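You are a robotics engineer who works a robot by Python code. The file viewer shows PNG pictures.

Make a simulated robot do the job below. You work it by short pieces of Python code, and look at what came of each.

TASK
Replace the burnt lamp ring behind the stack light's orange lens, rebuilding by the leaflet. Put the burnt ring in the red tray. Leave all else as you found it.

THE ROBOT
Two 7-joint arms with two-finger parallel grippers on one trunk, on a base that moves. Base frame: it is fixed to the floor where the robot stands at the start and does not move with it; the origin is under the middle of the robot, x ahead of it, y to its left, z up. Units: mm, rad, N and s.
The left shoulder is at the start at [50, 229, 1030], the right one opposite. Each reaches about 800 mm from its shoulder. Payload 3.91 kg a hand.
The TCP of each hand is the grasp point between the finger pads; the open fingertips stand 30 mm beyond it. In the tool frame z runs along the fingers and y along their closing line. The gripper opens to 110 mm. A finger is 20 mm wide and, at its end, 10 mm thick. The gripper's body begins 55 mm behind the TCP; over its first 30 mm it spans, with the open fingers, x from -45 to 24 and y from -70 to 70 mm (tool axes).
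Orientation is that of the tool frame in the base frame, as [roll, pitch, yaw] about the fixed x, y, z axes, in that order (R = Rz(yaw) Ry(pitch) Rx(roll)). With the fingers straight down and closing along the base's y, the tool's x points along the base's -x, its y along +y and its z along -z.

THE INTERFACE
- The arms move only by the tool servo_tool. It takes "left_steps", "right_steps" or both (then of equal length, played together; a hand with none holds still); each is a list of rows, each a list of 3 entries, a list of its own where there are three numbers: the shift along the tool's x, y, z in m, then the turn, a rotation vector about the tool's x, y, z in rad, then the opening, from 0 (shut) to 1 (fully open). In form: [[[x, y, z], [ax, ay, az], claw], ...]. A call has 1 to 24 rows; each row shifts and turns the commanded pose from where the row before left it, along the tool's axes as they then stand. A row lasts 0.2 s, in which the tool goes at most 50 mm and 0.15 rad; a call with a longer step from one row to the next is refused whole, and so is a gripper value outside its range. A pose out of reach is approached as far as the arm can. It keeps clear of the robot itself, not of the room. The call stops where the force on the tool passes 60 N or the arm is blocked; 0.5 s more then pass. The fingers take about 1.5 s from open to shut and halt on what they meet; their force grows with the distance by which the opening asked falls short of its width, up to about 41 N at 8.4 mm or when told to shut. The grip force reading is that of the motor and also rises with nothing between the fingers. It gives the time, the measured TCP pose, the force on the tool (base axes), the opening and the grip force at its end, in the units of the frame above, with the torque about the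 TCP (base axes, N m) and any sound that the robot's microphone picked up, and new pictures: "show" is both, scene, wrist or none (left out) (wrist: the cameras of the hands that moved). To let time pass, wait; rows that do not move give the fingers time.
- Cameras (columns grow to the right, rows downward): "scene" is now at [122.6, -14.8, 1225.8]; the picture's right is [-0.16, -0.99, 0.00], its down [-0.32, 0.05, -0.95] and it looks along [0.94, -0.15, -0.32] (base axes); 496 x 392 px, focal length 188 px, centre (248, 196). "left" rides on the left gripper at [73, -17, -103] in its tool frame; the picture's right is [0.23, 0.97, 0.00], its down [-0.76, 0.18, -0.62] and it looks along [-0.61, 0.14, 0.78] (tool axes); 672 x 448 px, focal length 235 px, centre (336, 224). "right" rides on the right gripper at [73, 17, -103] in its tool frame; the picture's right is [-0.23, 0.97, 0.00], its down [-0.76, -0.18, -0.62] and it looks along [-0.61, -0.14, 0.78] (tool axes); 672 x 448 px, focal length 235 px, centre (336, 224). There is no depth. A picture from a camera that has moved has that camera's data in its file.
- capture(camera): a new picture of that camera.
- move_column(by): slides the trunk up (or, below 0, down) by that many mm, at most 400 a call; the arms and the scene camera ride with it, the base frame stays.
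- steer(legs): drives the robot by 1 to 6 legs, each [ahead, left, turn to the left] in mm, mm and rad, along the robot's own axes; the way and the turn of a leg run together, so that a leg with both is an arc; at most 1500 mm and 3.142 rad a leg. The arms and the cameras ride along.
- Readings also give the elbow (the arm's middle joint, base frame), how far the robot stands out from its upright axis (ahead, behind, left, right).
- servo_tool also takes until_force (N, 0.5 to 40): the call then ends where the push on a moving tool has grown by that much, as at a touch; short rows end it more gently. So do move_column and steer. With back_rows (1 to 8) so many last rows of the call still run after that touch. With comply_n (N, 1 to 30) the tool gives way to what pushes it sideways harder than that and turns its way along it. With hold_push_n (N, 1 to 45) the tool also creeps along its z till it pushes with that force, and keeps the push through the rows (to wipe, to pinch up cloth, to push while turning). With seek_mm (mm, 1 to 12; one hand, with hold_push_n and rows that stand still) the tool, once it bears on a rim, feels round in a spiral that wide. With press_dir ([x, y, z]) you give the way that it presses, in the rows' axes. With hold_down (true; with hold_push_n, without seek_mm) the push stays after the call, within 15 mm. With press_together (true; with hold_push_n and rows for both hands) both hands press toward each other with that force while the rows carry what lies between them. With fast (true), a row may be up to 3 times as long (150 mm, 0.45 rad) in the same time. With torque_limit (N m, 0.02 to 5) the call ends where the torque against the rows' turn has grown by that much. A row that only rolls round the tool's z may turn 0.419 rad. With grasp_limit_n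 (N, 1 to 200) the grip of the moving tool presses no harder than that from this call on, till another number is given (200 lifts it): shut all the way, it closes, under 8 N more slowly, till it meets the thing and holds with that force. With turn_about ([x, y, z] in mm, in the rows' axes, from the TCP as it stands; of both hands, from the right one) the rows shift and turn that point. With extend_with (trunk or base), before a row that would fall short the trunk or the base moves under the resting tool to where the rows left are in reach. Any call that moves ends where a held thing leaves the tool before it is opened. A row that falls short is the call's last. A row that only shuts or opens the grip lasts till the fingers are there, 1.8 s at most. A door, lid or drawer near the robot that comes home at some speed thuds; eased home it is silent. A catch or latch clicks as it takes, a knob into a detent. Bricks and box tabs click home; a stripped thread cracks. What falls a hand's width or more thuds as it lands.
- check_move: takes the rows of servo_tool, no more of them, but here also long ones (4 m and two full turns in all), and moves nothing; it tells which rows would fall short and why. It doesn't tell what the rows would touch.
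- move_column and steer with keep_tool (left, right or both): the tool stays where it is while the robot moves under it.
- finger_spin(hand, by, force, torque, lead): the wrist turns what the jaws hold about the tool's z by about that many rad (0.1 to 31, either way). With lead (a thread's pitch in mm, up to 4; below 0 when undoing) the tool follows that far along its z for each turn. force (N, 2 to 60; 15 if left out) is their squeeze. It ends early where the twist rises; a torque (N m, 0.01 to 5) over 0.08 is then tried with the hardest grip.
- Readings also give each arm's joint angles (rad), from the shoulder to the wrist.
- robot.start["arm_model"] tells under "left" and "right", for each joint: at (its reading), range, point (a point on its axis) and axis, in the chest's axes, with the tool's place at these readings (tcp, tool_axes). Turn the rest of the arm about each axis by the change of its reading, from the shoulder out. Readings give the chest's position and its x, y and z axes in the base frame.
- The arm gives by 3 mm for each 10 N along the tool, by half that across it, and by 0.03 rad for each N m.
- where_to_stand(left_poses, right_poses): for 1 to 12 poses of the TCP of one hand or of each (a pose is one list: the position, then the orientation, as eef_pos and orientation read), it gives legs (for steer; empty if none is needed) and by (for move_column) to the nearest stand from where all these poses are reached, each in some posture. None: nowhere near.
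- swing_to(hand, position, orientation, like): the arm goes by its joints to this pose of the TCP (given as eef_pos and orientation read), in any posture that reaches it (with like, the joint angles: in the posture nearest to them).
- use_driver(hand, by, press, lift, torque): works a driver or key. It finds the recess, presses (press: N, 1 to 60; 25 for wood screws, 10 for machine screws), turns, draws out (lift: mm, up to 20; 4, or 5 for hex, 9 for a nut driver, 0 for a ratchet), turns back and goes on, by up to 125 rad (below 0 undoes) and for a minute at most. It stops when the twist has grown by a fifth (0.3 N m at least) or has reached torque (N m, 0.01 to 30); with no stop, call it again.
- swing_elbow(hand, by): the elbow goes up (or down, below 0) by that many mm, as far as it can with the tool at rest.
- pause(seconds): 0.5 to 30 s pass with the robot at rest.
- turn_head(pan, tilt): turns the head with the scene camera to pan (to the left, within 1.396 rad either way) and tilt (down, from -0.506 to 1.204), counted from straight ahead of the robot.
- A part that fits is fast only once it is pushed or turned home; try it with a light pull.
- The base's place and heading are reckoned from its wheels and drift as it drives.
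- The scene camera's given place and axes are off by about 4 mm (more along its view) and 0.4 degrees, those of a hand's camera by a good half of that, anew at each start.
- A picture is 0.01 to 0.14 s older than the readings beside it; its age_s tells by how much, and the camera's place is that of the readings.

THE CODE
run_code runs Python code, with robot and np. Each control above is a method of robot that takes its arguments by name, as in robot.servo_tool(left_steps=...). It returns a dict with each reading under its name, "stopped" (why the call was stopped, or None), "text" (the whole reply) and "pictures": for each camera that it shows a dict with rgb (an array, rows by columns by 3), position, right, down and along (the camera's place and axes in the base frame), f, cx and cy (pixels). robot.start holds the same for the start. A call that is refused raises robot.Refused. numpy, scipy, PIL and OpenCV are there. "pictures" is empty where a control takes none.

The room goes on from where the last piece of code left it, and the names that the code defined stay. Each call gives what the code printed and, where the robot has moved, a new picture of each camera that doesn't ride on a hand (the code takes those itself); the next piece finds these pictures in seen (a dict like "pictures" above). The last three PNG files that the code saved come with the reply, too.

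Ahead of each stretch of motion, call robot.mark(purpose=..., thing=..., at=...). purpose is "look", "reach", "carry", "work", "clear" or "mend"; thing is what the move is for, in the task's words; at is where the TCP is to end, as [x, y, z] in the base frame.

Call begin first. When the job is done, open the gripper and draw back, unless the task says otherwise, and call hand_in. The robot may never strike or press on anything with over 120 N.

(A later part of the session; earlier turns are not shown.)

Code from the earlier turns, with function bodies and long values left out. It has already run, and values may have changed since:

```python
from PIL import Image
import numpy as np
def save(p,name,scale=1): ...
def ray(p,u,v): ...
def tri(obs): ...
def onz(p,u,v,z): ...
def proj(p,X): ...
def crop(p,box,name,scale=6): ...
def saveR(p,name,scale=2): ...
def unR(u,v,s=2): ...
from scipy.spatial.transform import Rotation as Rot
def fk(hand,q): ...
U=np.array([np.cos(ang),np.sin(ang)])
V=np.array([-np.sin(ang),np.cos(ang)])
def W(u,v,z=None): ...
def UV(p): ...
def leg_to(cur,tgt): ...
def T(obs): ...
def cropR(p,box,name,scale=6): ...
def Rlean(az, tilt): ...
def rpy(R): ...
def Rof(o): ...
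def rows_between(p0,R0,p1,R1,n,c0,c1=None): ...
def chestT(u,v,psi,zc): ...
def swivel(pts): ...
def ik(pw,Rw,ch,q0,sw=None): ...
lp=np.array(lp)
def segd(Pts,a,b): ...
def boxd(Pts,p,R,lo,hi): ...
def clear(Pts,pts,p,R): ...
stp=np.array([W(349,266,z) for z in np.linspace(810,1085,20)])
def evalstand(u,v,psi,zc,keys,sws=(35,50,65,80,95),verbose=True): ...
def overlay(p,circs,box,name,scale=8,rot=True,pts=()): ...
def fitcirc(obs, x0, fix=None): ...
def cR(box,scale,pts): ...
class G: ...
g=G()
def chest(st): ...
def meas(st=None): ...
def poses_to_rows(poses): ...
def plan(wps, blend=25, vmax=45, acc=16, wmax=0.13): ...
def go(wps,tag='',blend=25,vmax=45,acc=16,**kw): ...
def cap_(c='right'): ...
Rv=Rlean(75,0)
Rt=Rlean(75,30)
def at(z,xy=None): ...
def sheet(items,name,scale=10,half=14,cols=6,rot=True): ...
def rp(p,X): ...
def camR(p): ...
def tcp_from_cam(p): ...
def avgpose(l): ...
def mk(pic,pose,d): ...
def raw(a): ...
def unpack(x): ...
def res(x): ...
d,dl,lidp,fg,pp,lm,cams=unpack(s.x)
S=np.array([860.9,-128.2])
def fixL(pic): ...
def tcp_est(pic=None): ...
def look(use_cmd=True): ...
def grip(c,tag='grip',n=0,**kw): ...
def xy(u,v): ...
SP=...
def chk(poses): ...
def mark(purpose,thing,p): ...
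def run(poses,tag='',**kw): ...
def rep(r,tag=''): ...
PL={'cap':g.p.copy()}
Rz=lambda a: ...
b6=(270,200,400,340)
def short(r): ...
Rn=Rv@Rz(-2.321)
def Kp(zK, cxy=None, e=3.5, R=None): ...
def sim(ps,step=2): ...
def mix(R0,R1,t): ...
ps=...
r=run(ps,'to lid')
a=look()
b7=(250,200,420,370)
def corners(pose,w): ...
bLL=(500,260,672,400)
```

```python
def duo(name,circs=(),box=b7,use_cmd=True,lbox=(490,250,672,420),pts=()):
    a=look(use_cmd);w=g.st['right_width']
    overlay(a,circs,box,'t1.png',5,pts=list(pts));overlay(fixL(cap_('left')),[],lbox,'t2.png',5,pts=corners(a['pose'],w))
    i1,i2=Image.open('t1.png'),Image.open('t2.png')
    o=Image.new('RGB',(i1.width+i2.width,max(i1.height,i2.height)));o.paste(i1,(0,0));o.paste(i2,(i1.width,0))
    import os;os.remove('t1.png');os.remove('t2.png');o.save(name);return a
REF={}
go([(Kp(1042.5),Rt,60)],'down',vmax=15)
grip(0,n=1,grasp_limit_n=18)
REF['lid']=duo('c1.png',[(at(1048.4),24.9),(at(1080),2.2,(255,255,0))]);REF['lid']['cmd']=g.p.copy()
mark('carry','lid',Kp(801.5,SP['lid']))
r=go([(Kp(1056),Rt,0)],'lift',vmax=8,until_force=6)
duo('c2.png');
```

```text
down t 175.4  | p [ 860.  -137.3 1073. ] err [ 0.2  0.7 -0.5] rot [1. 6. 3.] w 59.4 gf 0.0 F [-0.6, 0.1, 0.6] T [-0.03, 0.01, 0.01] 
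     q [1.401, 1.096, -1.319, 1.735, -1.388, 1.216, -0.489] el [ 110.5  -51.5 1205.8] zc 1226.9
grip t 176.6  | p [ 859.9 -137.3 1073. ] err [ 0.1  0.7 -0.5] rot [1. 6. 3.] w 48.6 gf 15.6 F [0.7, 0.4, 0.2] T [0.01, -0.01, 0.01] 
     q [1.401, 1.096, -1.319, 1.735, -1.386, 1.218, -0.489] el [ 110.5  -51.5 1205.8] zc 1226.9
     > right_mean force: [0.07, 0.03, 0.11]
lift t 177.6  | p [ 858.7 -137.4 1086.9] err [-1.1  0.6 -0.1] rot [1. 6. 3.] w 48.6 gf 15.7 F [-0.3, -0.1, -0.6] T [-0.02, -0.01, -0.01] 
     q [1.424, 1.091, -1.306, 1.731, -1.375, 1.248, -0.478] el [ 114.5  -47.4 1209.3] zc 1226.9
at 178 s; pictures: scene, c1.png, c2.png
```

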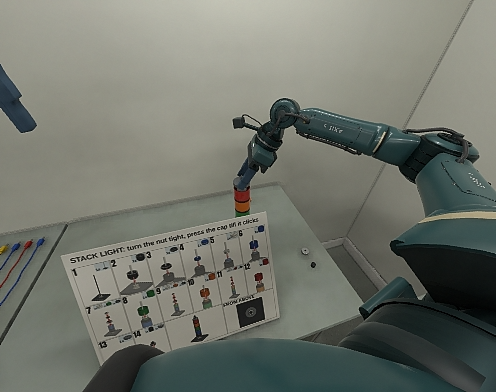

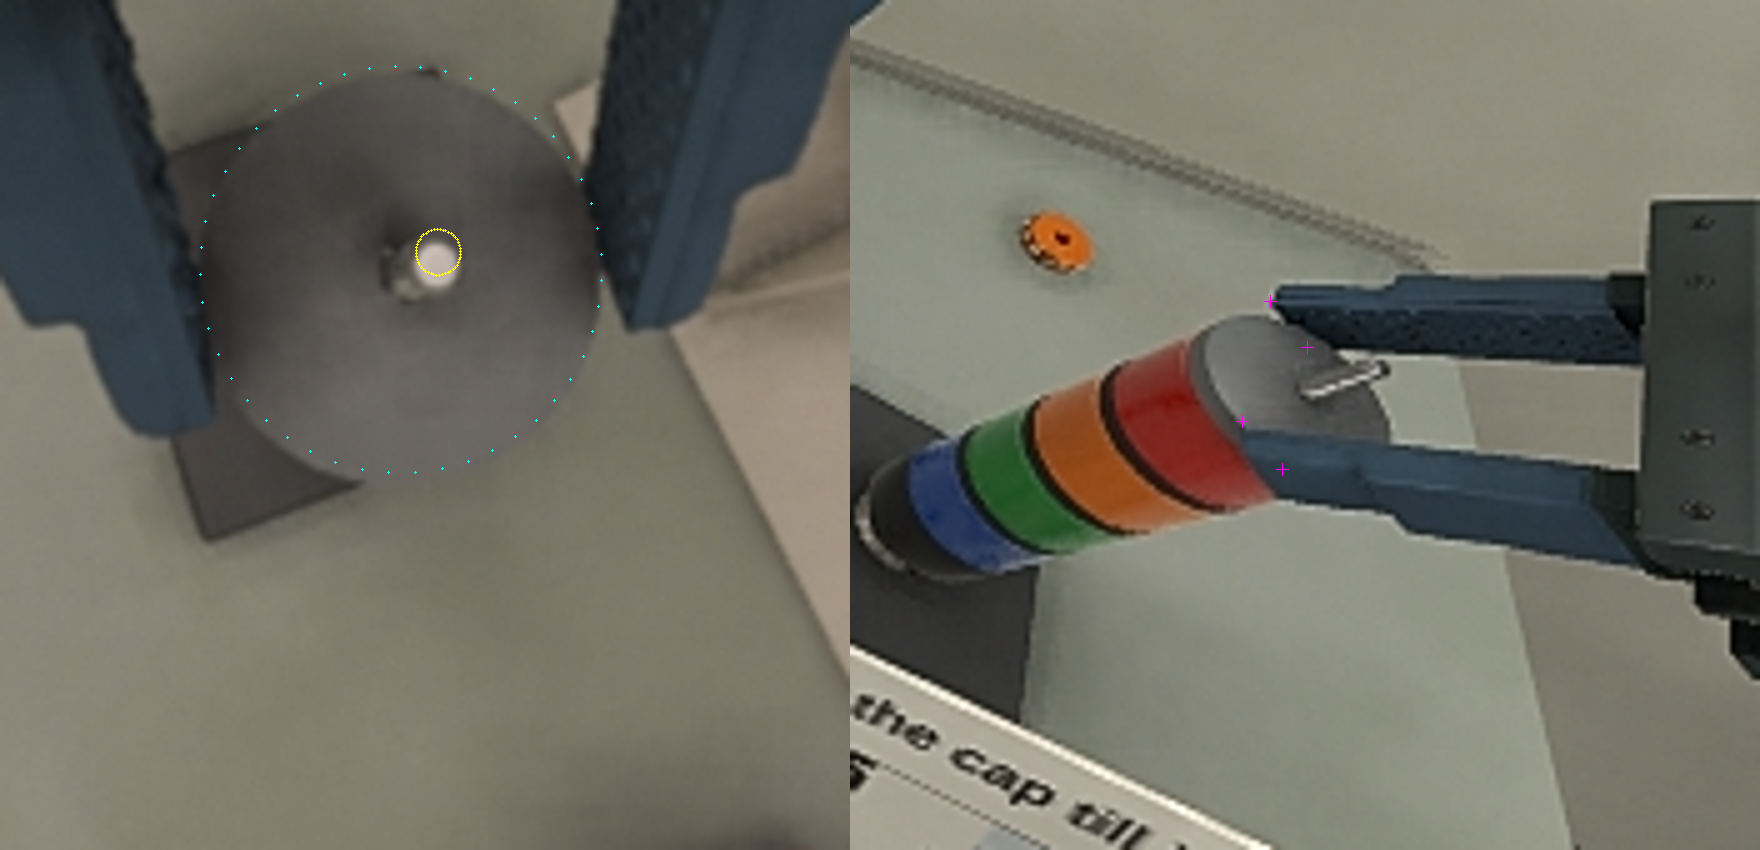

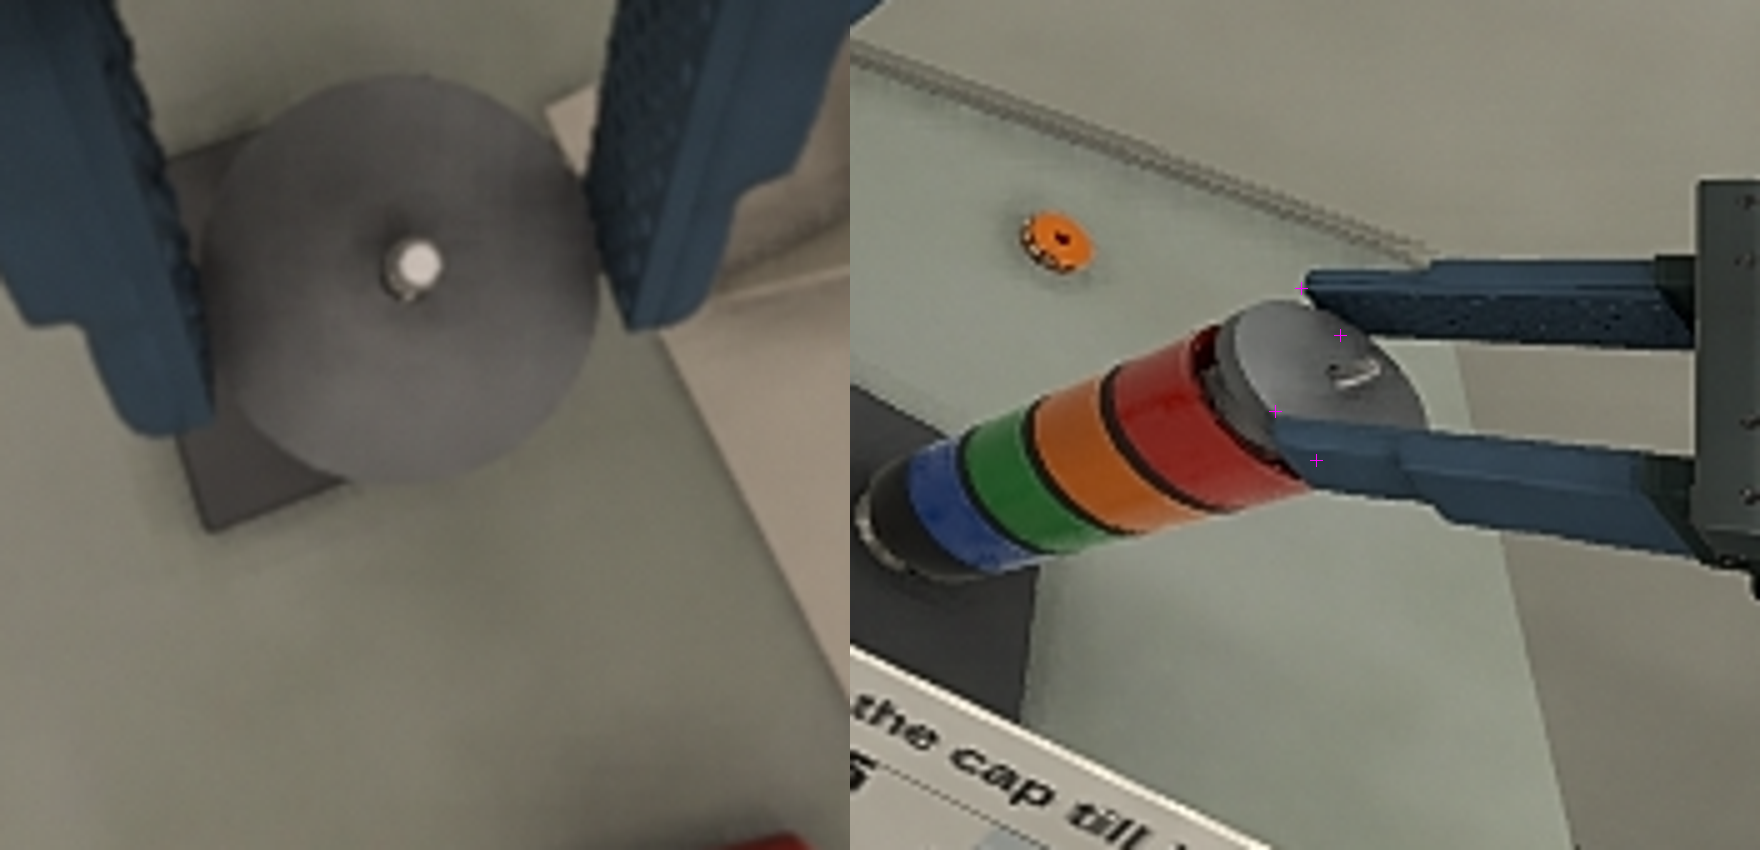

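```python
def carry_down(name,zclear,zstart,e=3.5,zmin=800.5,src=None):
    sp=SP[name];src=S if src is None else src
    via=src+(sp-src)*min(1,62/np.linalg.norm(sp-src))
    via=xy(*(UV(np.r_[via,0])[:2]*[0,1]+[max(UV(np.r_[via,0])[0],335),0]))
    via[:]=xy(UV(np.r_[via,0])[0],min(UV(np.r_[via,0])[1],190))
    ps=plan([(Kp(zclear,src,e),Rt,0,22),(Kp(zclear+8,src,e),Rt,0),(Kp(zclear+8,via,e),Rt,0),(Kp(905,sp,e),Rt,0),(Kp(zstart,sp,e),Rt,0)],blend=[0,8,35,45])
    return ps
def touch(name,z0,z1,e=3.5,f=2.0,step=1.5):
    return run([(Kp(z,SP[name],e),Rt,0) for z in np.arange(z0-step,z1-0.01,-step)],'touch',until_force=f)
def zK(): return (g.p+g.R@np.array([-10,0,30.]))[2]
ps=carry_down('lid',1097,820);sim(ps);chk(ps)
r=run(ps,'carry')
if not r['stopped']:
    touch('lid',820,799);print('zK',zK())
    a=duo('c1.png',[(at(zK()+6,SP['lid']),24.9)])
    overlay(fixL(cap_('left')),[],(490,280,630,380),'c2.png',10)
```

```text
[ 347.   253.5 1097.1] [ 1.44  1.09 -1.3   1.73 -1.37  1.27 -0.47] sw 99 leaf 81 axis 72
[ 349.   249.2 1136. ] [ 1.52  1.08 -1.27  1.7  -1.33  1.36 -0.46] sw 101 leaf 112 axis 107
[ 378.9  184.8 1125.6] [ 1.49  1.13 -1.26  1.53 -1.29  1.4  -0.68] sw 101 leaf 153 axis 126
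[ 396.1  163.2 1049.5] [ 1.35  1.14 -1.3   1.44 -1.29  1.26 -0.84] sw 96 leaf 139 axis 93
[411.6 146.8 966.6] [ 1.2   1.08 -1.33  1.29 -1.27  1.13 -1.01] sw 92 leaf 147 axis 92
[417.5 140.5 885.9] [ 1.07  0.98 -1.34  1.11 -1.23  1.02 -1.18] sw 89 leaf 146 axis 100
[417.5 140.5 851. ] [ 1.01  0.93 -1.33  1.02 -1.21  0.98 -1.25] sw 88 leaf 142 axis 100
[417.5 140.5 851. ] [ 1.01  0.93 -1.33  1.02 -1.21  0.98 -1.25] sw 88 leaf 142 axis 100
check 13 every row is in reach
carry t 180.7  | p [ 947.5 -238.8  850.2] err [ 1.7  0.9 -0.8] rot [1. 6. 3.] w 48.6 gf 15.8 F [0.0, 1.1, -1.2] T [0.02, -0.04, 0.0] 
     q [1.028, 0.922, -1.351, 1.009, -1.197, 0.991, -1.251] el [ 125.   -15.5 1122.2] zc 1224.7
touch t 183.7 STOP: stopped in row 13 (right hand): the force on the tool changed by as much as was asked; the commanded pose now lies on the row's line, as far along as the tool got | p [ 944.6 -239.5  835.3] err [-1.2  0.2  0.4] rot [1. 6. 3.] w 48.6 gf 15.7 F [0.7, -0.9, 1.0] T [0.05, -0.02, 0.03] 
     q [0.998, 0.906, -1.346, 0.979, -1.189, 0.972, -1.281] el [ 124.   -11.4 1114.4] zc 1224.6
zK 803.9027922049095
at 184 s; pictures: scene, c1.png, c2.png
```

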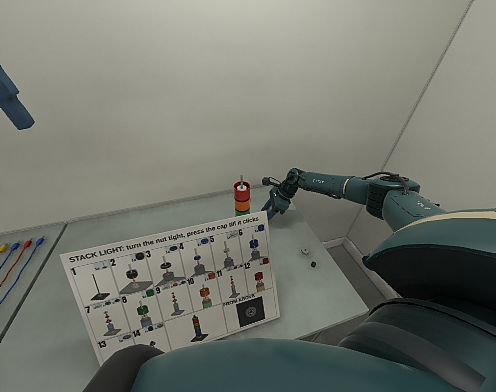

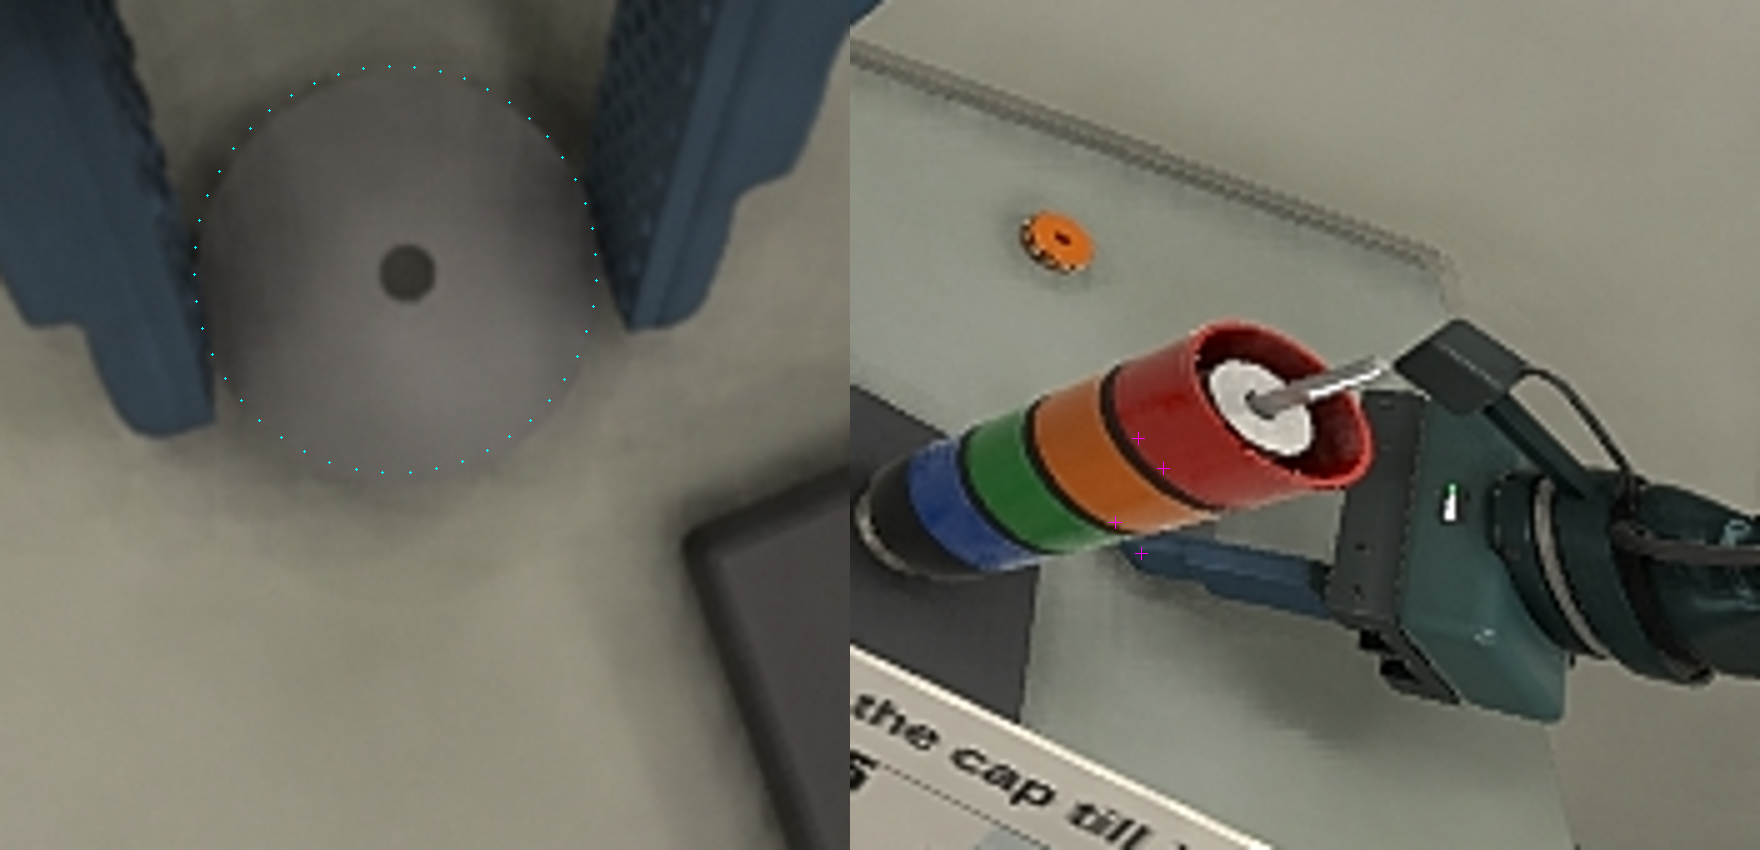

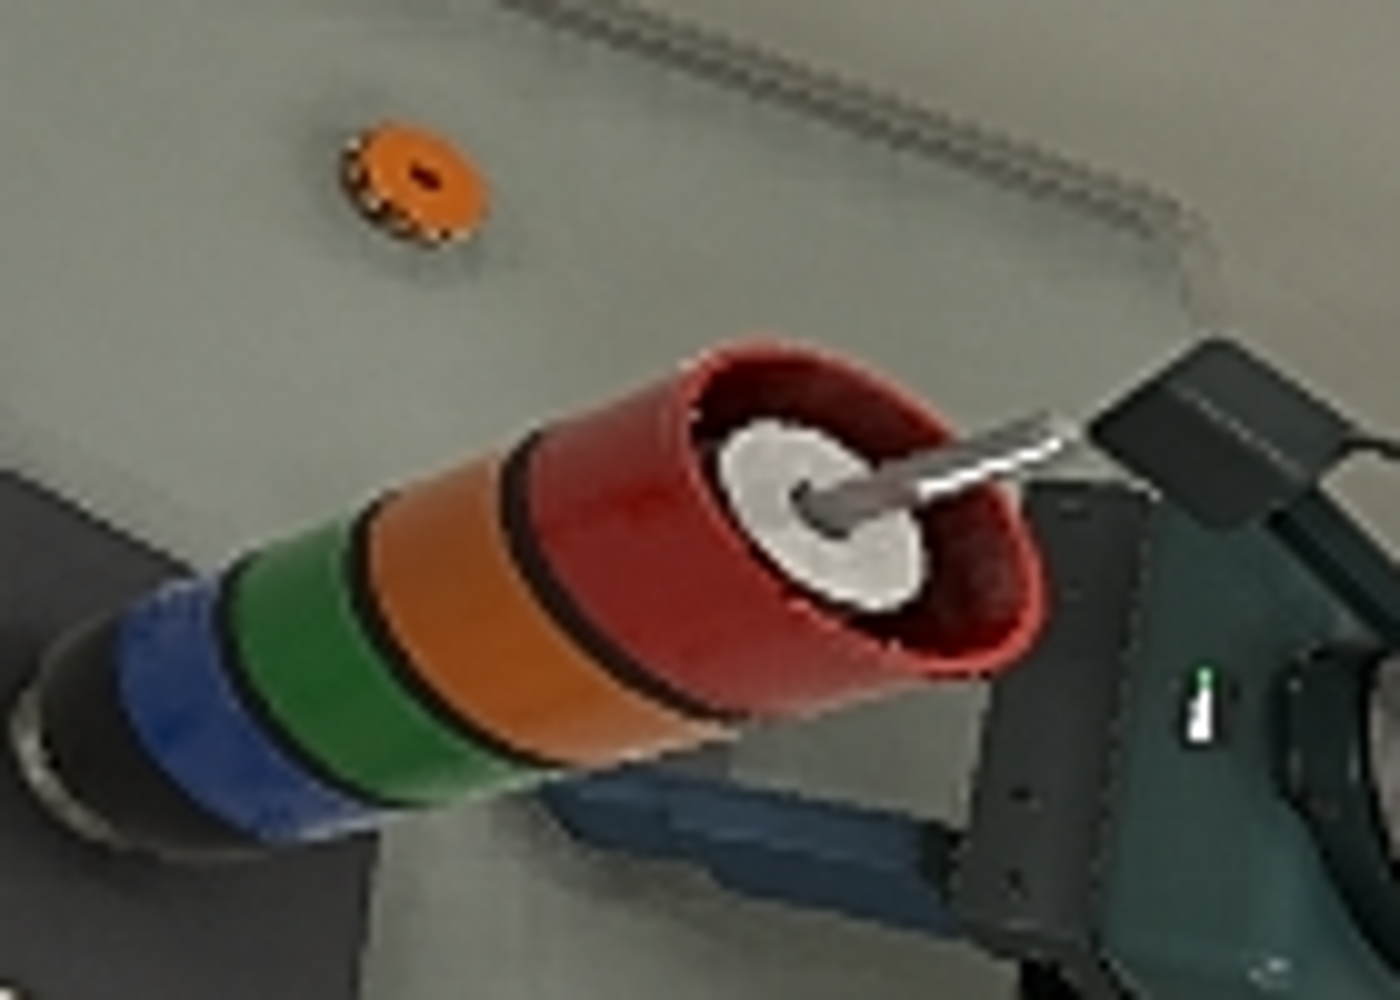

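```python
PL['lid']=g.p.copy();REF['lid_table']=a
ell=-Rt[:,2].copy();ell[2]=0;ell/=np.linalg.norm(ell);nn=Rt[:,1].copy()
def to_stack(zk,e,op,rise=30,op0=None,side=62):
    p0=g.p+[0,0,rise]
    pre=Kp(zk+22,S+side*ell[:2],e)
    wps=[(p0,Rt,op0 or g.c)]
    if UV(g.p)[0]<300:  # keep away from the leaflet's edge
        wps.append((0.5*(p0+pre)+np.r_[-25*V+10*U,0],Rt,op))
    wps+=[(pre,Rt,op),(Kp(zk+6,S+8*ell[:2],e),Rt,op,25),(Kp(zk,S,e),Rt,op,12)]
    return plan(wps,blend=[15]+[40]*(len(wps)-4)+[25,5])
mark('clear','lid',g.p+[0,0,30])
grip(62,'open')
a=duo('c1.png',[(at(zK()+6,SP['lid']),24.9)])
mark('reach','red lens',Kp(1016,S,8))
ps=to_stack(1016,8,66);sim(ps);chk(ps)
r=run(ps,'to lens')
a=duo('c2.png',[(at(1041),24.9),(at(1080),2.2,(255,255,0)),(at(1034),15,(0,255,0))])
```

```text
open t 184.3  | p [ 944.6 -239.5  835.2] err [-1.2  0.2  0.3] rot [1. 6. 3.] w 62.6 gf 0.0 F [-0.4, 0.2, -0.3] T [-0.01, -0.01, 0.01] 
     q [0.998, 0.906, -1.346, 0.981, -1.189, 0.972, -1.281] el [ 124.   -11.4 1114.4] zc 1224.7
     > right_mean force: [0.23, -0.03, 0.16]
[417.5 140.5 845.4] [ 1.01  0.93 -1.35  1.01 -1.2   0.97 -1.26] sw 87 leaf 142 axis 100
[399.6 150.4 906.4] [ 1.09  1.06 -1.35  1.28 -1.26  1.01 -1.07] sw 88 leaf 128 axis 81
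[365.9 169.2 985.1] [ 1.2   1.2  -1.32  1.57 -1.32  1.09 -0.83] sw 91 leaf 100 axis 55
[ 335.4  188.1 1056.5] [ 1.31  1.27 -1.27  1.76 -1.33  1.21 -0.65] sw 95 leaf 83 axis 87
[ 339.4  225.  1058. ] [ 1.33  1.18 -1.28  1.77 -1.38  1.2  -0.55] sw 97 leaf 69 axis 56
[ 345.9  249.2 1047. ] [ 1.33  1.11 -1.3   1.74 -1.42  1.18 -0.51] sw 97 leaf 60 axis 31
[ 345.9  249.2 1047. ] [ 1.33  1.11 -1.3   1.74 -1.42  1.18 -0.51] sw 97 leaf 60 axis 31
check 11 every row is in reach
to lens t 187.0  | p [ 860.2 -140.8 1050.8] err [1.  1.6 3.8] rot [1. 6. 1.] w 66.6 gf 0.0 F [-0.2, 0.2, 0.4] T [-0.01, 0.03, -0.02] 
     q [1.37, 1.103, -1.332, 1.737, -1.401, 1.18, -0.504] el [ 108.2  -49.2 1193.7] zc 1222.1
at 187 s; pictures: scene, c1.png, c2.png
```

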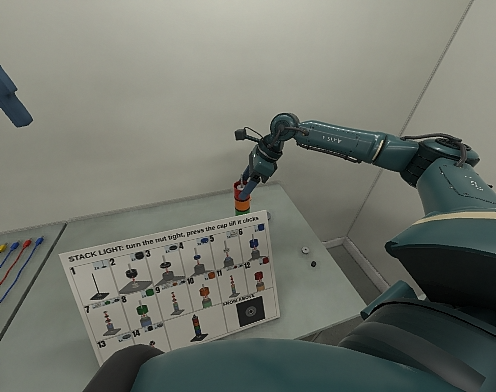

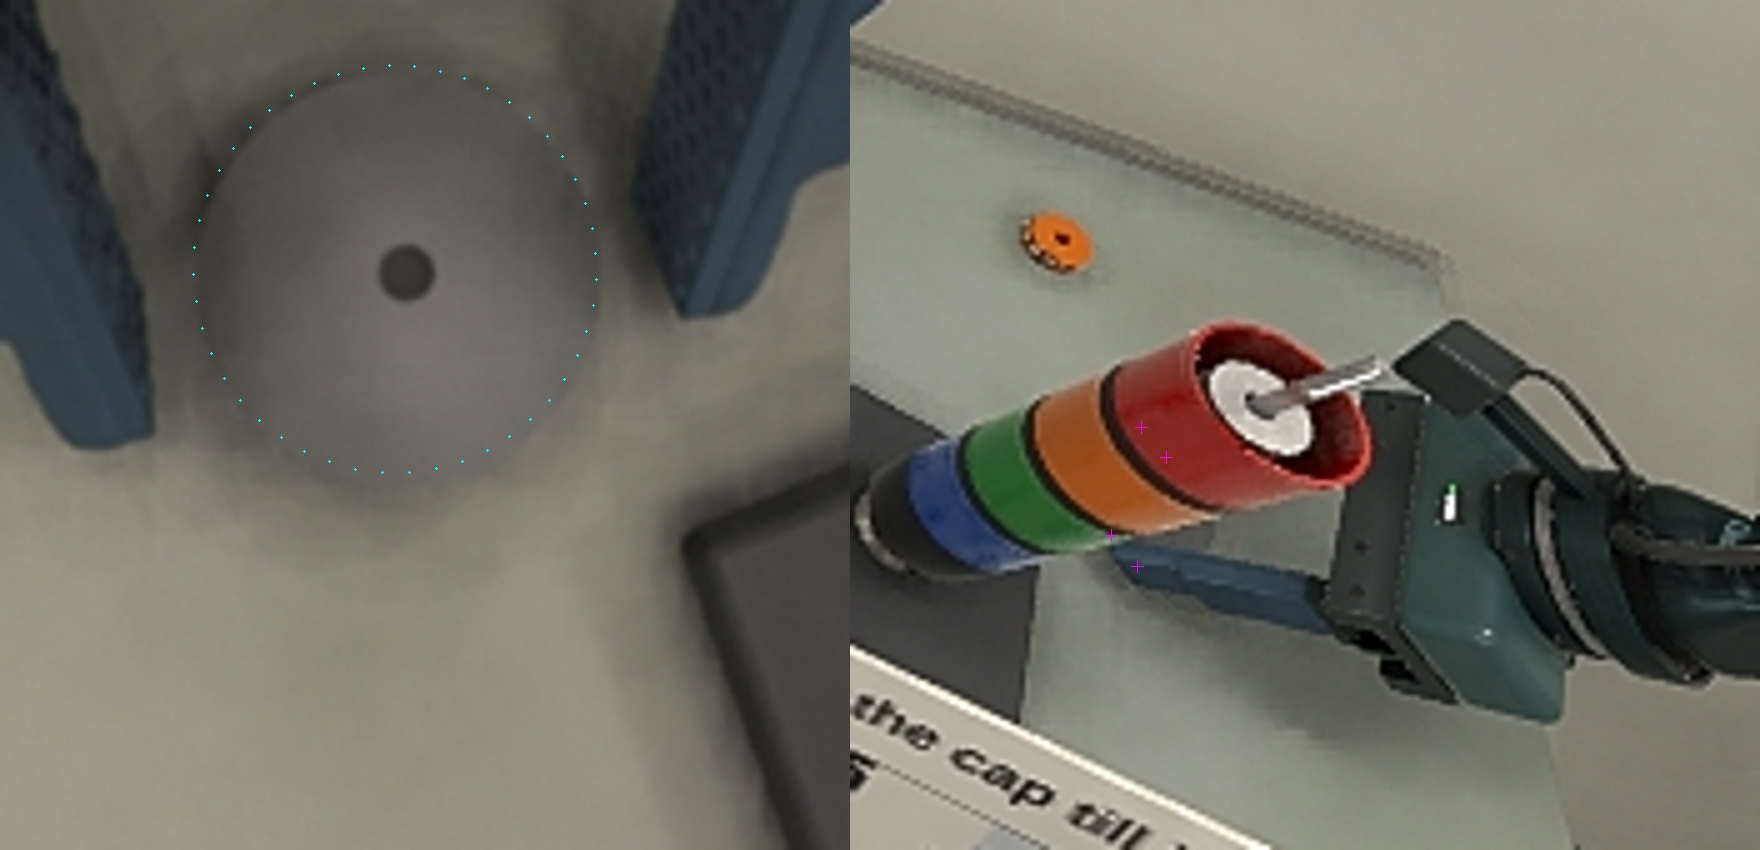

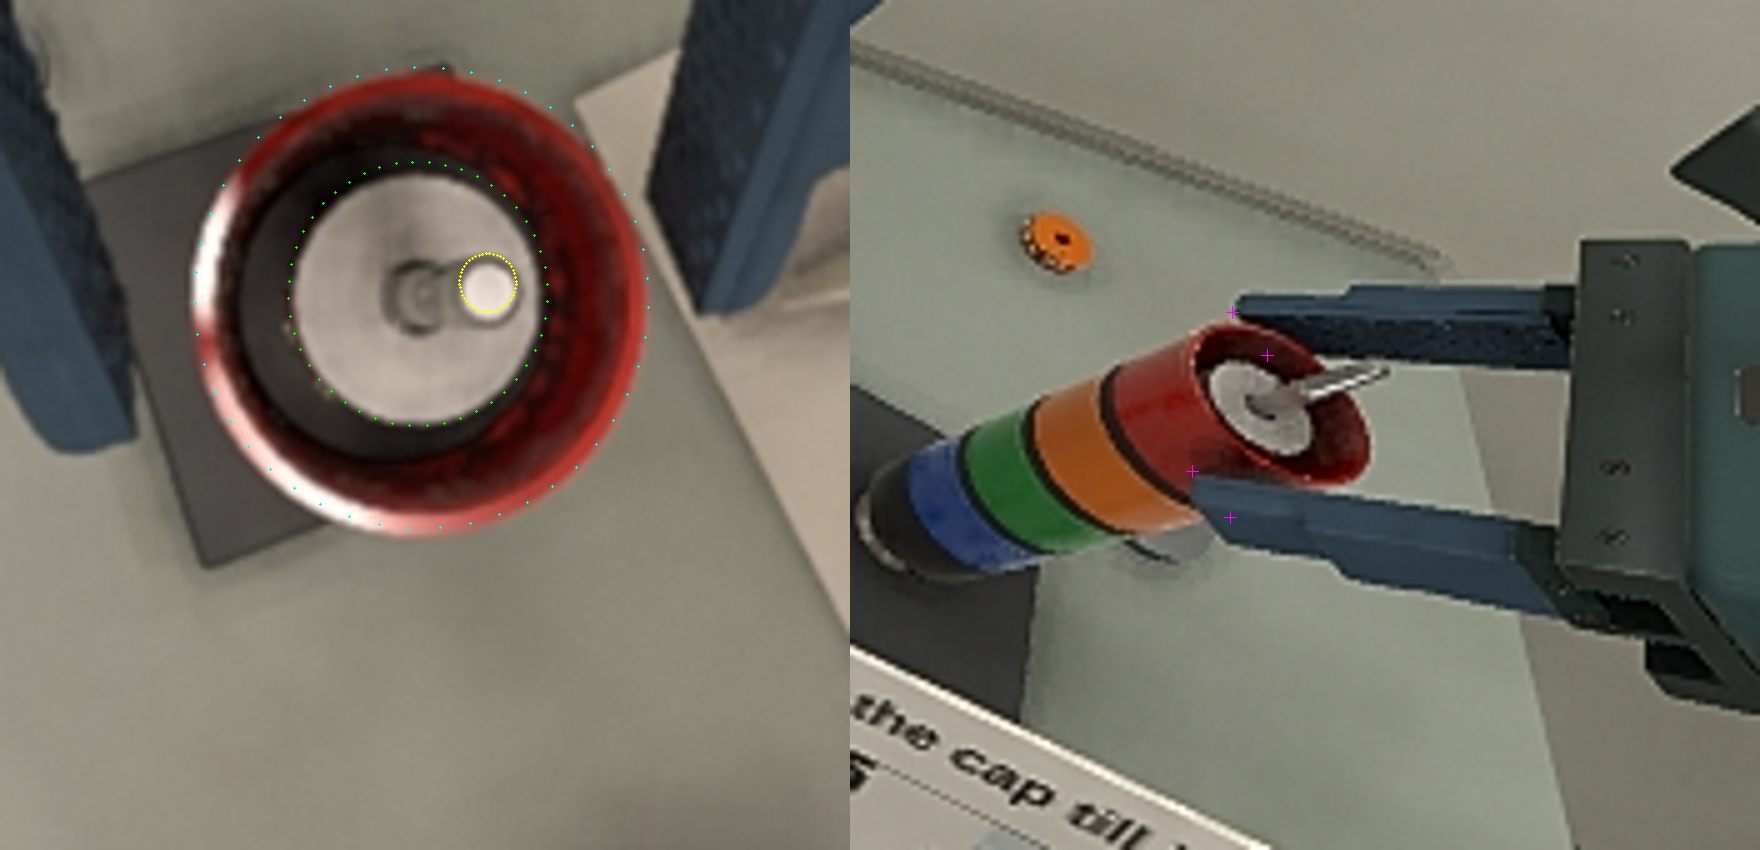

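```python
grip(0,n=1,grasp_limit_n=15)
REF['redlens']=duo('c1.png',[(at(1041),24.9),(at(1080),2.2,(255,255,0))]);REF['redlens']['cmd']=g.p.copy()
print(tcp_from_cam(cap_())[0]-g.p)
mark('carry','red lens',Kp(811,SP['redlens'],8))
ps=carry_down('redlens',1097,822,e=8);sim(ps);chk(ps)
```

```text
grip t 189.0  | p [ 860.1 -141.  1050.6] err [0.9 1.4 3.6] rot [1. 6. 1.] w 48.9 gf 12.2 F [-0.1, 0.3, 0.3] T [-0.02, 0.0, 0.0] 
     q [1.368, 1.105, -1.332, 1.737, -1.401, 1.178, -0.504] el [ 108.2  -49.2 1193.7] zc 1222.1
     > right_mean force: [0.06, -0.01, 0.04]
[0.96895709 1.72329592 3.16380845]
[ 345.9  249.2 1057. ] [ 1.38  1.11 -1.33  1.74 -1.4   1.19 -0.5 ] sw 96 leaf 62 axis 39
[ 345.9  249.2 1098.1] [ 1.45  1.1  -1.29  1.74 -1.36  1.28 -0.47] sw 99 leaf 83 axis 75
[ 344.7  243.3 1136. ] [ 1.52  1.1  -1.26  1.72 -1.32  1.37 -0.46] sw 101 leaf 112 axis 111
[ 323.2  178.7 1124.5] [ 1.48  1.3  -1.25  1.78 -1.25  1.37 -0.6 ] sw 100 leaf 130 axis 138
[ 273.3  164.9 1061.2] [ 1.37  1.48 -1.34  1.99 -1.28  1.16 -0.63] sw 92 leaf 81 axis 123
[221.6 154.9 994.4] [ 1.24  1.62 -1.48  2.15 -1.36  0.93 -0.68] sw 82 leaf 63 axis 110
[179.8 146.8 924.2] [ 1.11  1.66 -1.64  2.2  -1.49  0.68 -0.72] sw 72 leaf 47 axis 141
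[176.3 146.1 863. ] [ 1.01  1.56 -1.74  2.09 -1.57  0.51 -0.74] sw 65 leaf 45 axis 144
[176.3 146.1 853. ] [ 1.    1.53 -1.75  2.07 -1.58  0.49 -0.74] sw 64 leaf 47 axis 144
check 16 every row is in reach
at 189 s; pictures: scene, c1.png
```

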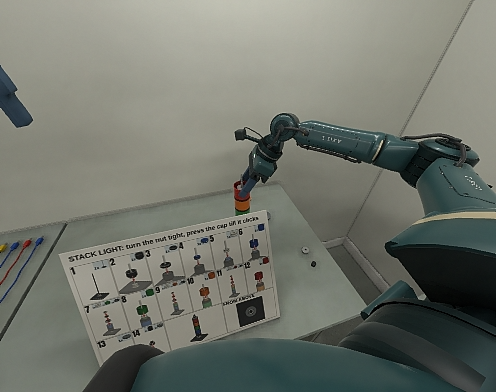

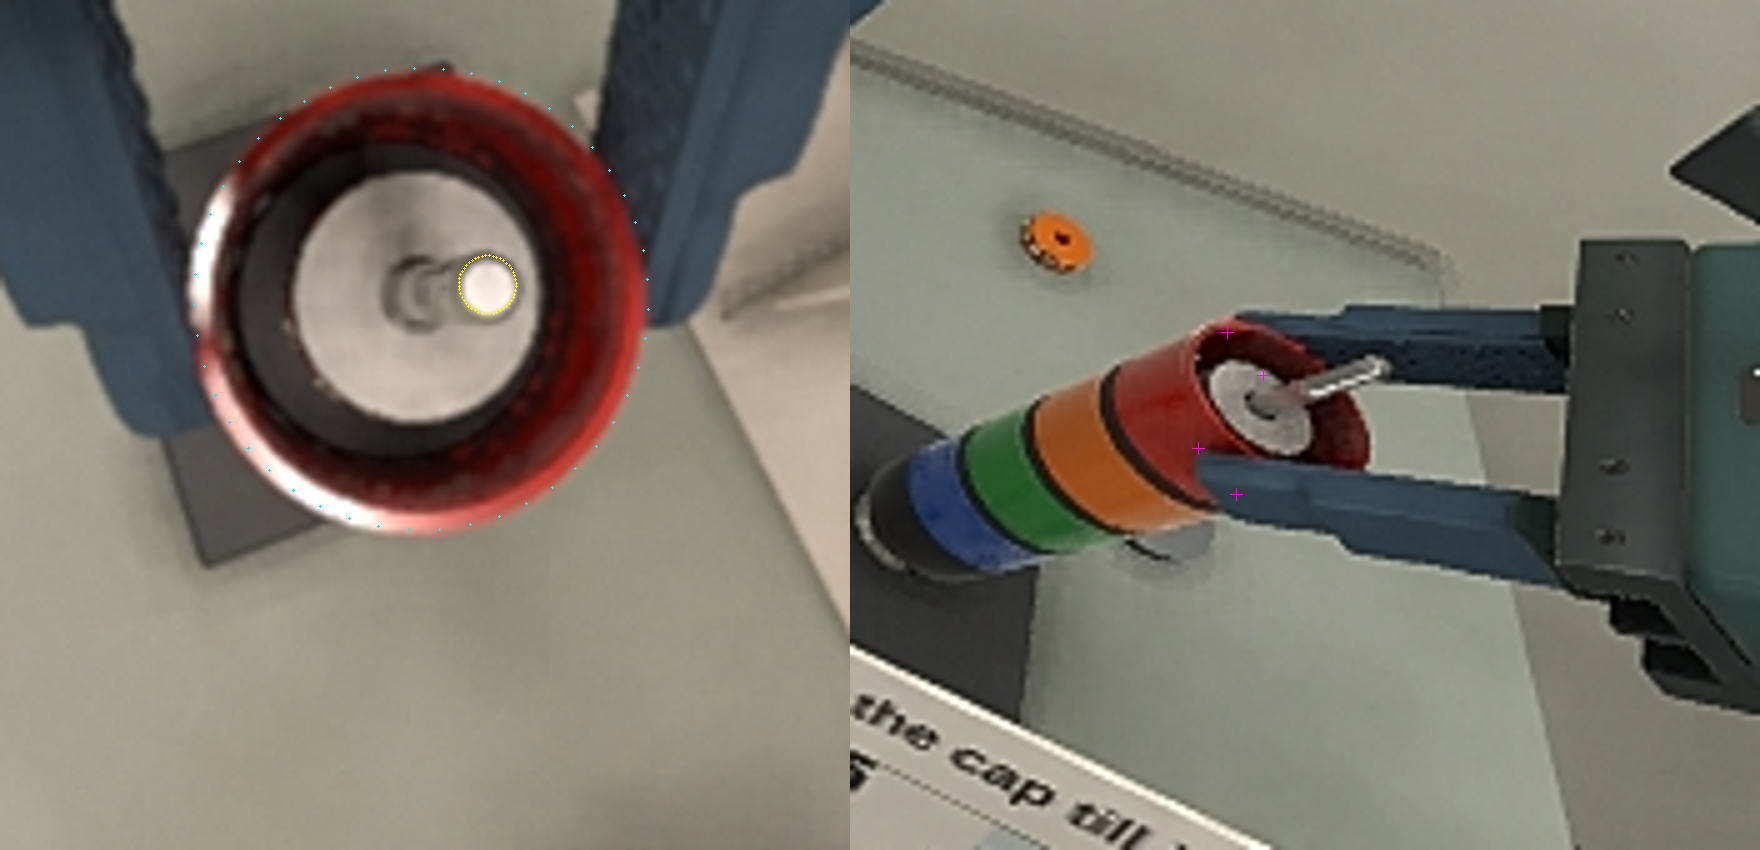

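```python
REF['redlens']['dz']=3.4
ps=carry_down('redlens',1099,824,e=8)
r=run(ps,'carry')
if not r['stopped']:
    touch('redlens',824,805,e=8);print('zK',zK())
    a=duo('c1.png',[(at(836,SP['redlens']),24.9)])
    Lx=fixL(cap_('left'));overlay(Lx,[(at(1034),14.5),(at(1005),25,(0,255,0))],(520,295,620,370),'c2.png',14)
```

```text
carry t 192.7  | p [ 706.8 -269.5  856.4] err [ 0.5 -0.6  1.4] rot [1. 6. 1.] w 48.8 gf 12.8 F [0.8, 0.0, -0.4] T [-0.03, -0.01, 0.0] 
     q [0.871, 1.545, -1.606, 2.072, -1.557, 0.51, -0.754] el [ -11.2 -123.5 1204.4] zc 1222.1
touch t 195.3 STOP: stopped in row 11 (right hand): the force on the tool changed by as much as was asked; the commanded pose now lies on the row's line, as far along as the tool got | p [ 704.4 -268.2  843.4] err [-1.9  0.7 -0.3] rot [1. 6. 1.] w 48.8 gf 12.0 F [-0.6, 0.1, -0.5] T [0.03, -0.02, -0.02] 
     q [0.848, 1.515, -1.618, 2.047, -1.583, 0.478, -0.744] el [  -4.5 -123.5 1195.1] zc 1222.1
zK 812.6812014566942
at 195 s; pictures: scene, c1.png, c2.png
```

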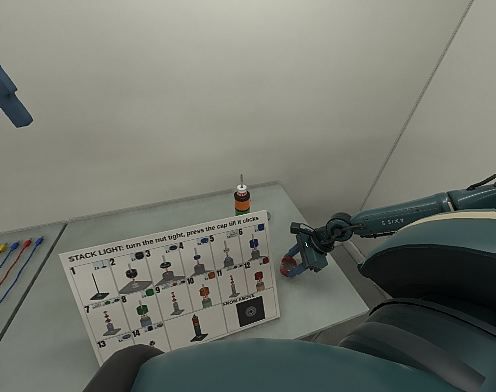

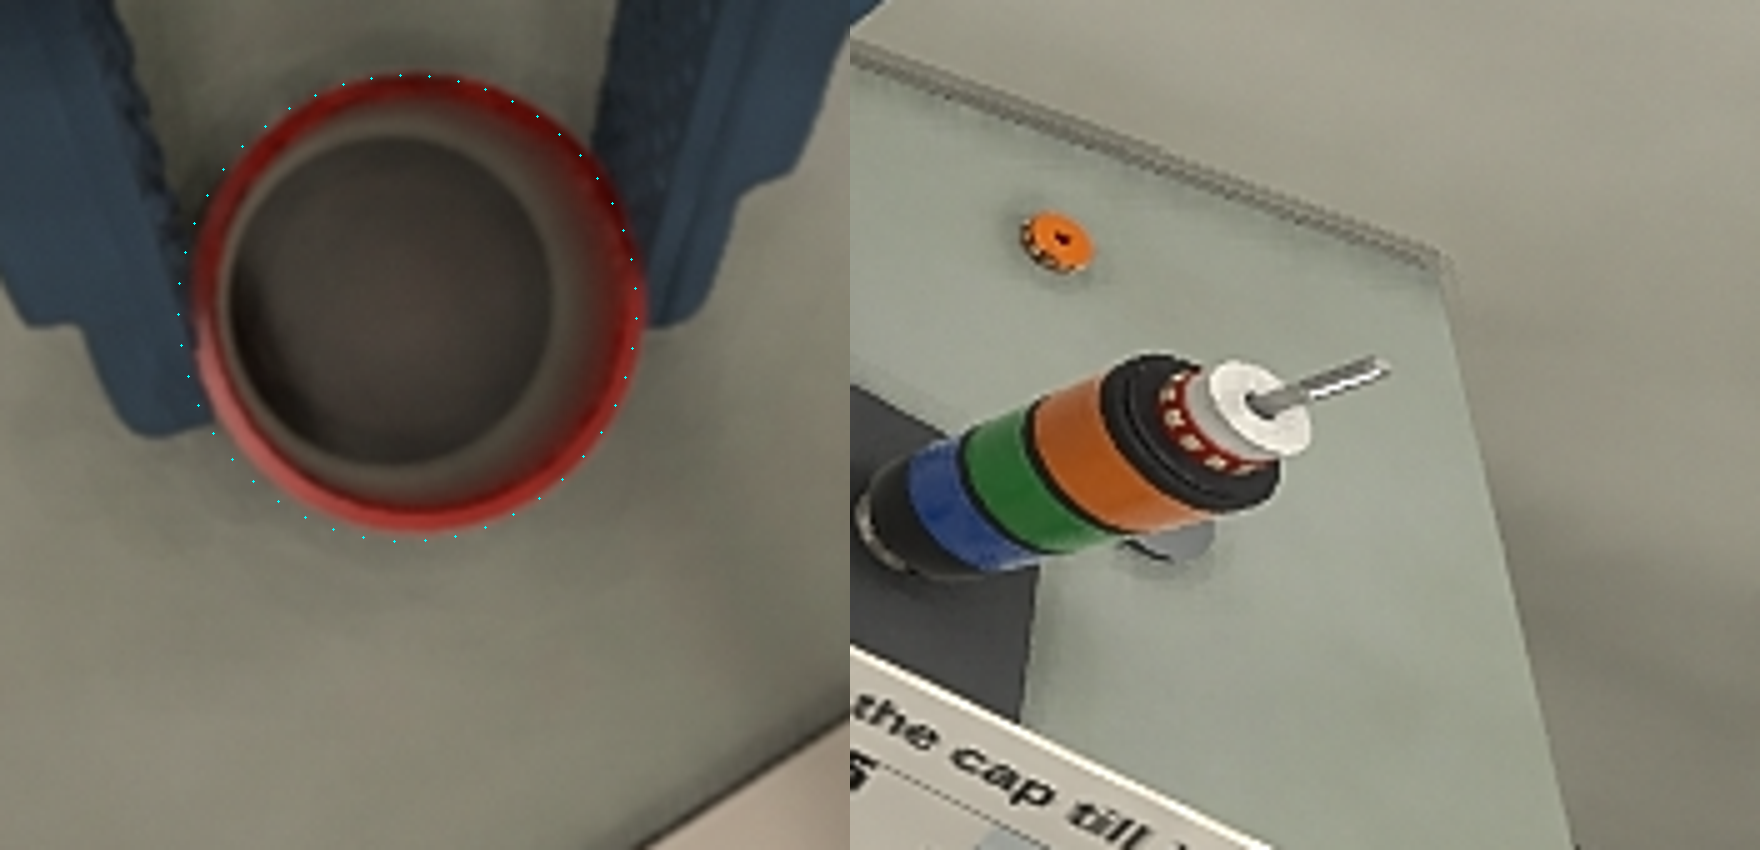

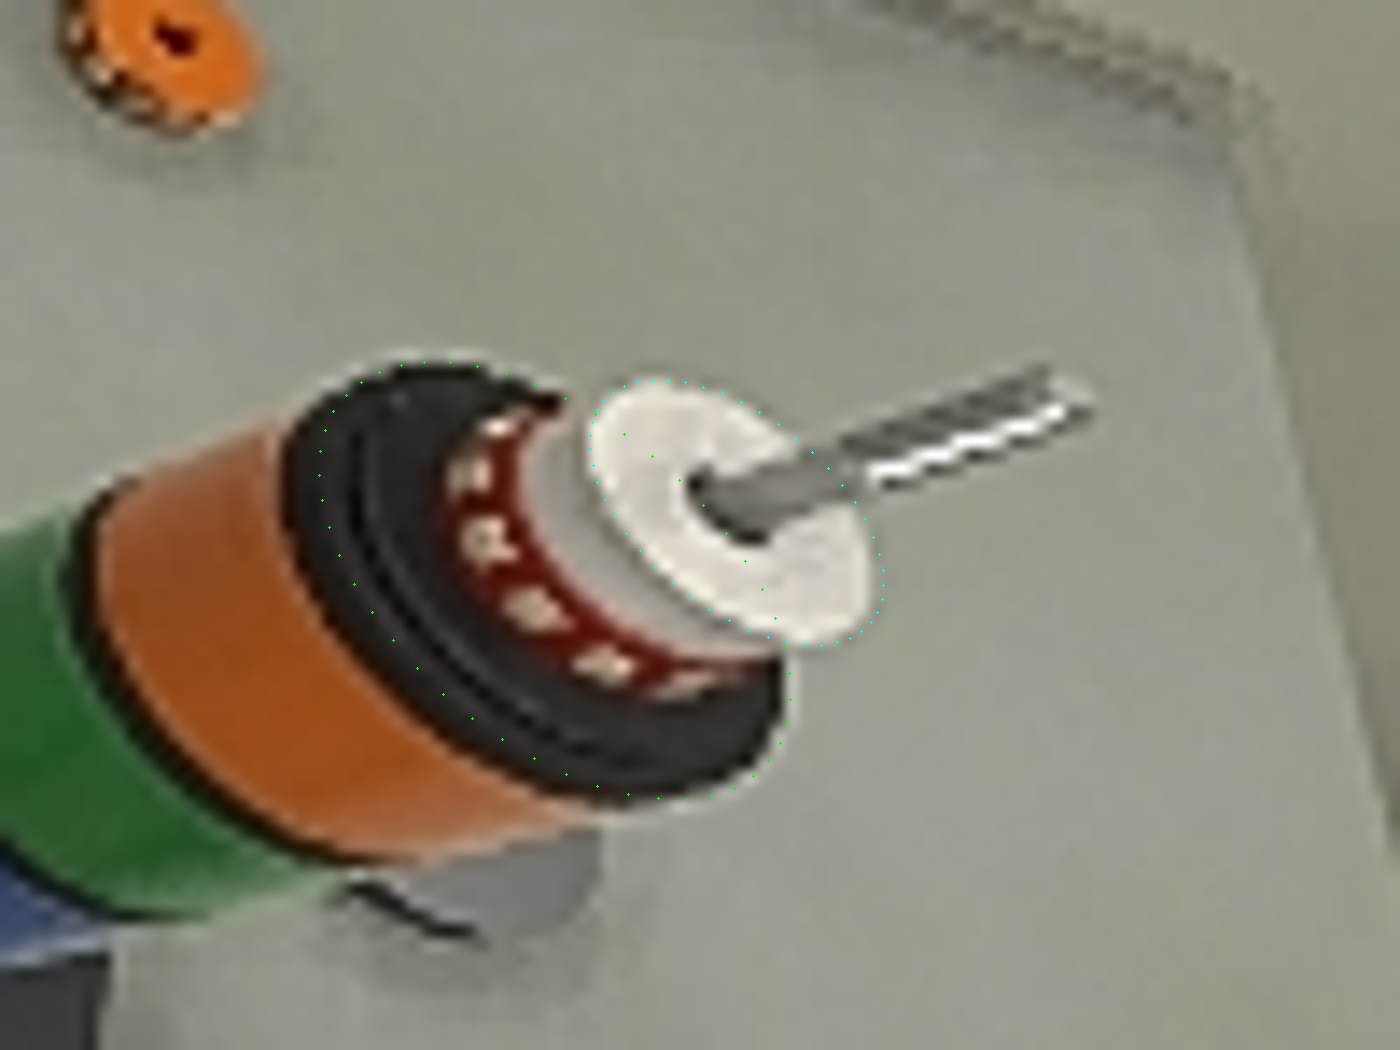

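```python
PL['redlens']=g.p.copy();REF['redlens_table']=a
bb=(520,295,620,370)
print('white top',fitcirc([(Lx,cR(bb,14,[(590,440),(620,520),(700,600),(800,643),(870,590),(650,378),(740,408),(860,520)]))],[0,0,1034,14],{0:S[0],1:S[1]}))
for nm,pp_,rr in [('boss',[(365,450),(400,560),(480,670),(590,745)],21.8),('ringbot',[(435,520),(480,600),(560,670),(640,705)],16),('whitebot',[(515,470),(545,550),(620,620),(700,655)],14),('whitemid',[(575,450),(590,520),(660,595),(740,632)],14)]:
    print(nm,fitcirc([(Lx,cR(bb,14,pp_))],[0,0,1015,rr],{0:S[0],1:S[1],3:rr}),fitcirc([(Lx,cR(bb,14,pp_))],[0,0,1015,rr],{0:S[0],1:S[1]}))
# spare ring size
c5=cams['R5'];overlay(c5,[([1065.3,-173.6,813.4],16),([1065.3,-173.6,800],16,(0,255,0))],(170,345,220,395),'c1.png',16)
Fs=cap_('scene');overlay(Fs,[],(225,165,260,225),'c3.png',20,rot=False)
```

```text
white top (array([ 860.9 , -128.2 , 1033.68,   14.08]), 0.36)
boss (array([ 860.9 , -128.2 , 1008.88,   21.8 ]), 0.58) (array([ 860.9 , -128.2 , 1012.78,   24.67]), 0.27)
ringbot (array([ 860.9 , -128.2 , 1010.53,   16.  ]), 0.18) (array([ 860.9 , -128.2 , 1011.17,   16.47]), 0.13)
whitebot (array([ 860.9 , -128.2 , 1022.08,   14.  ]), 0.51) (array([ 860.9 , -128.2 , 1020.93,   13.16]), 0.45)
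whitemid (array([ 860.9 , -128.2 , 1006.46,   14.  ]), 4.18) (array([ 860.9 , -128.2 , 1028.12,   12.2 ]), 0.15)
at 195 s; pictures: c1.png, c3.png
```

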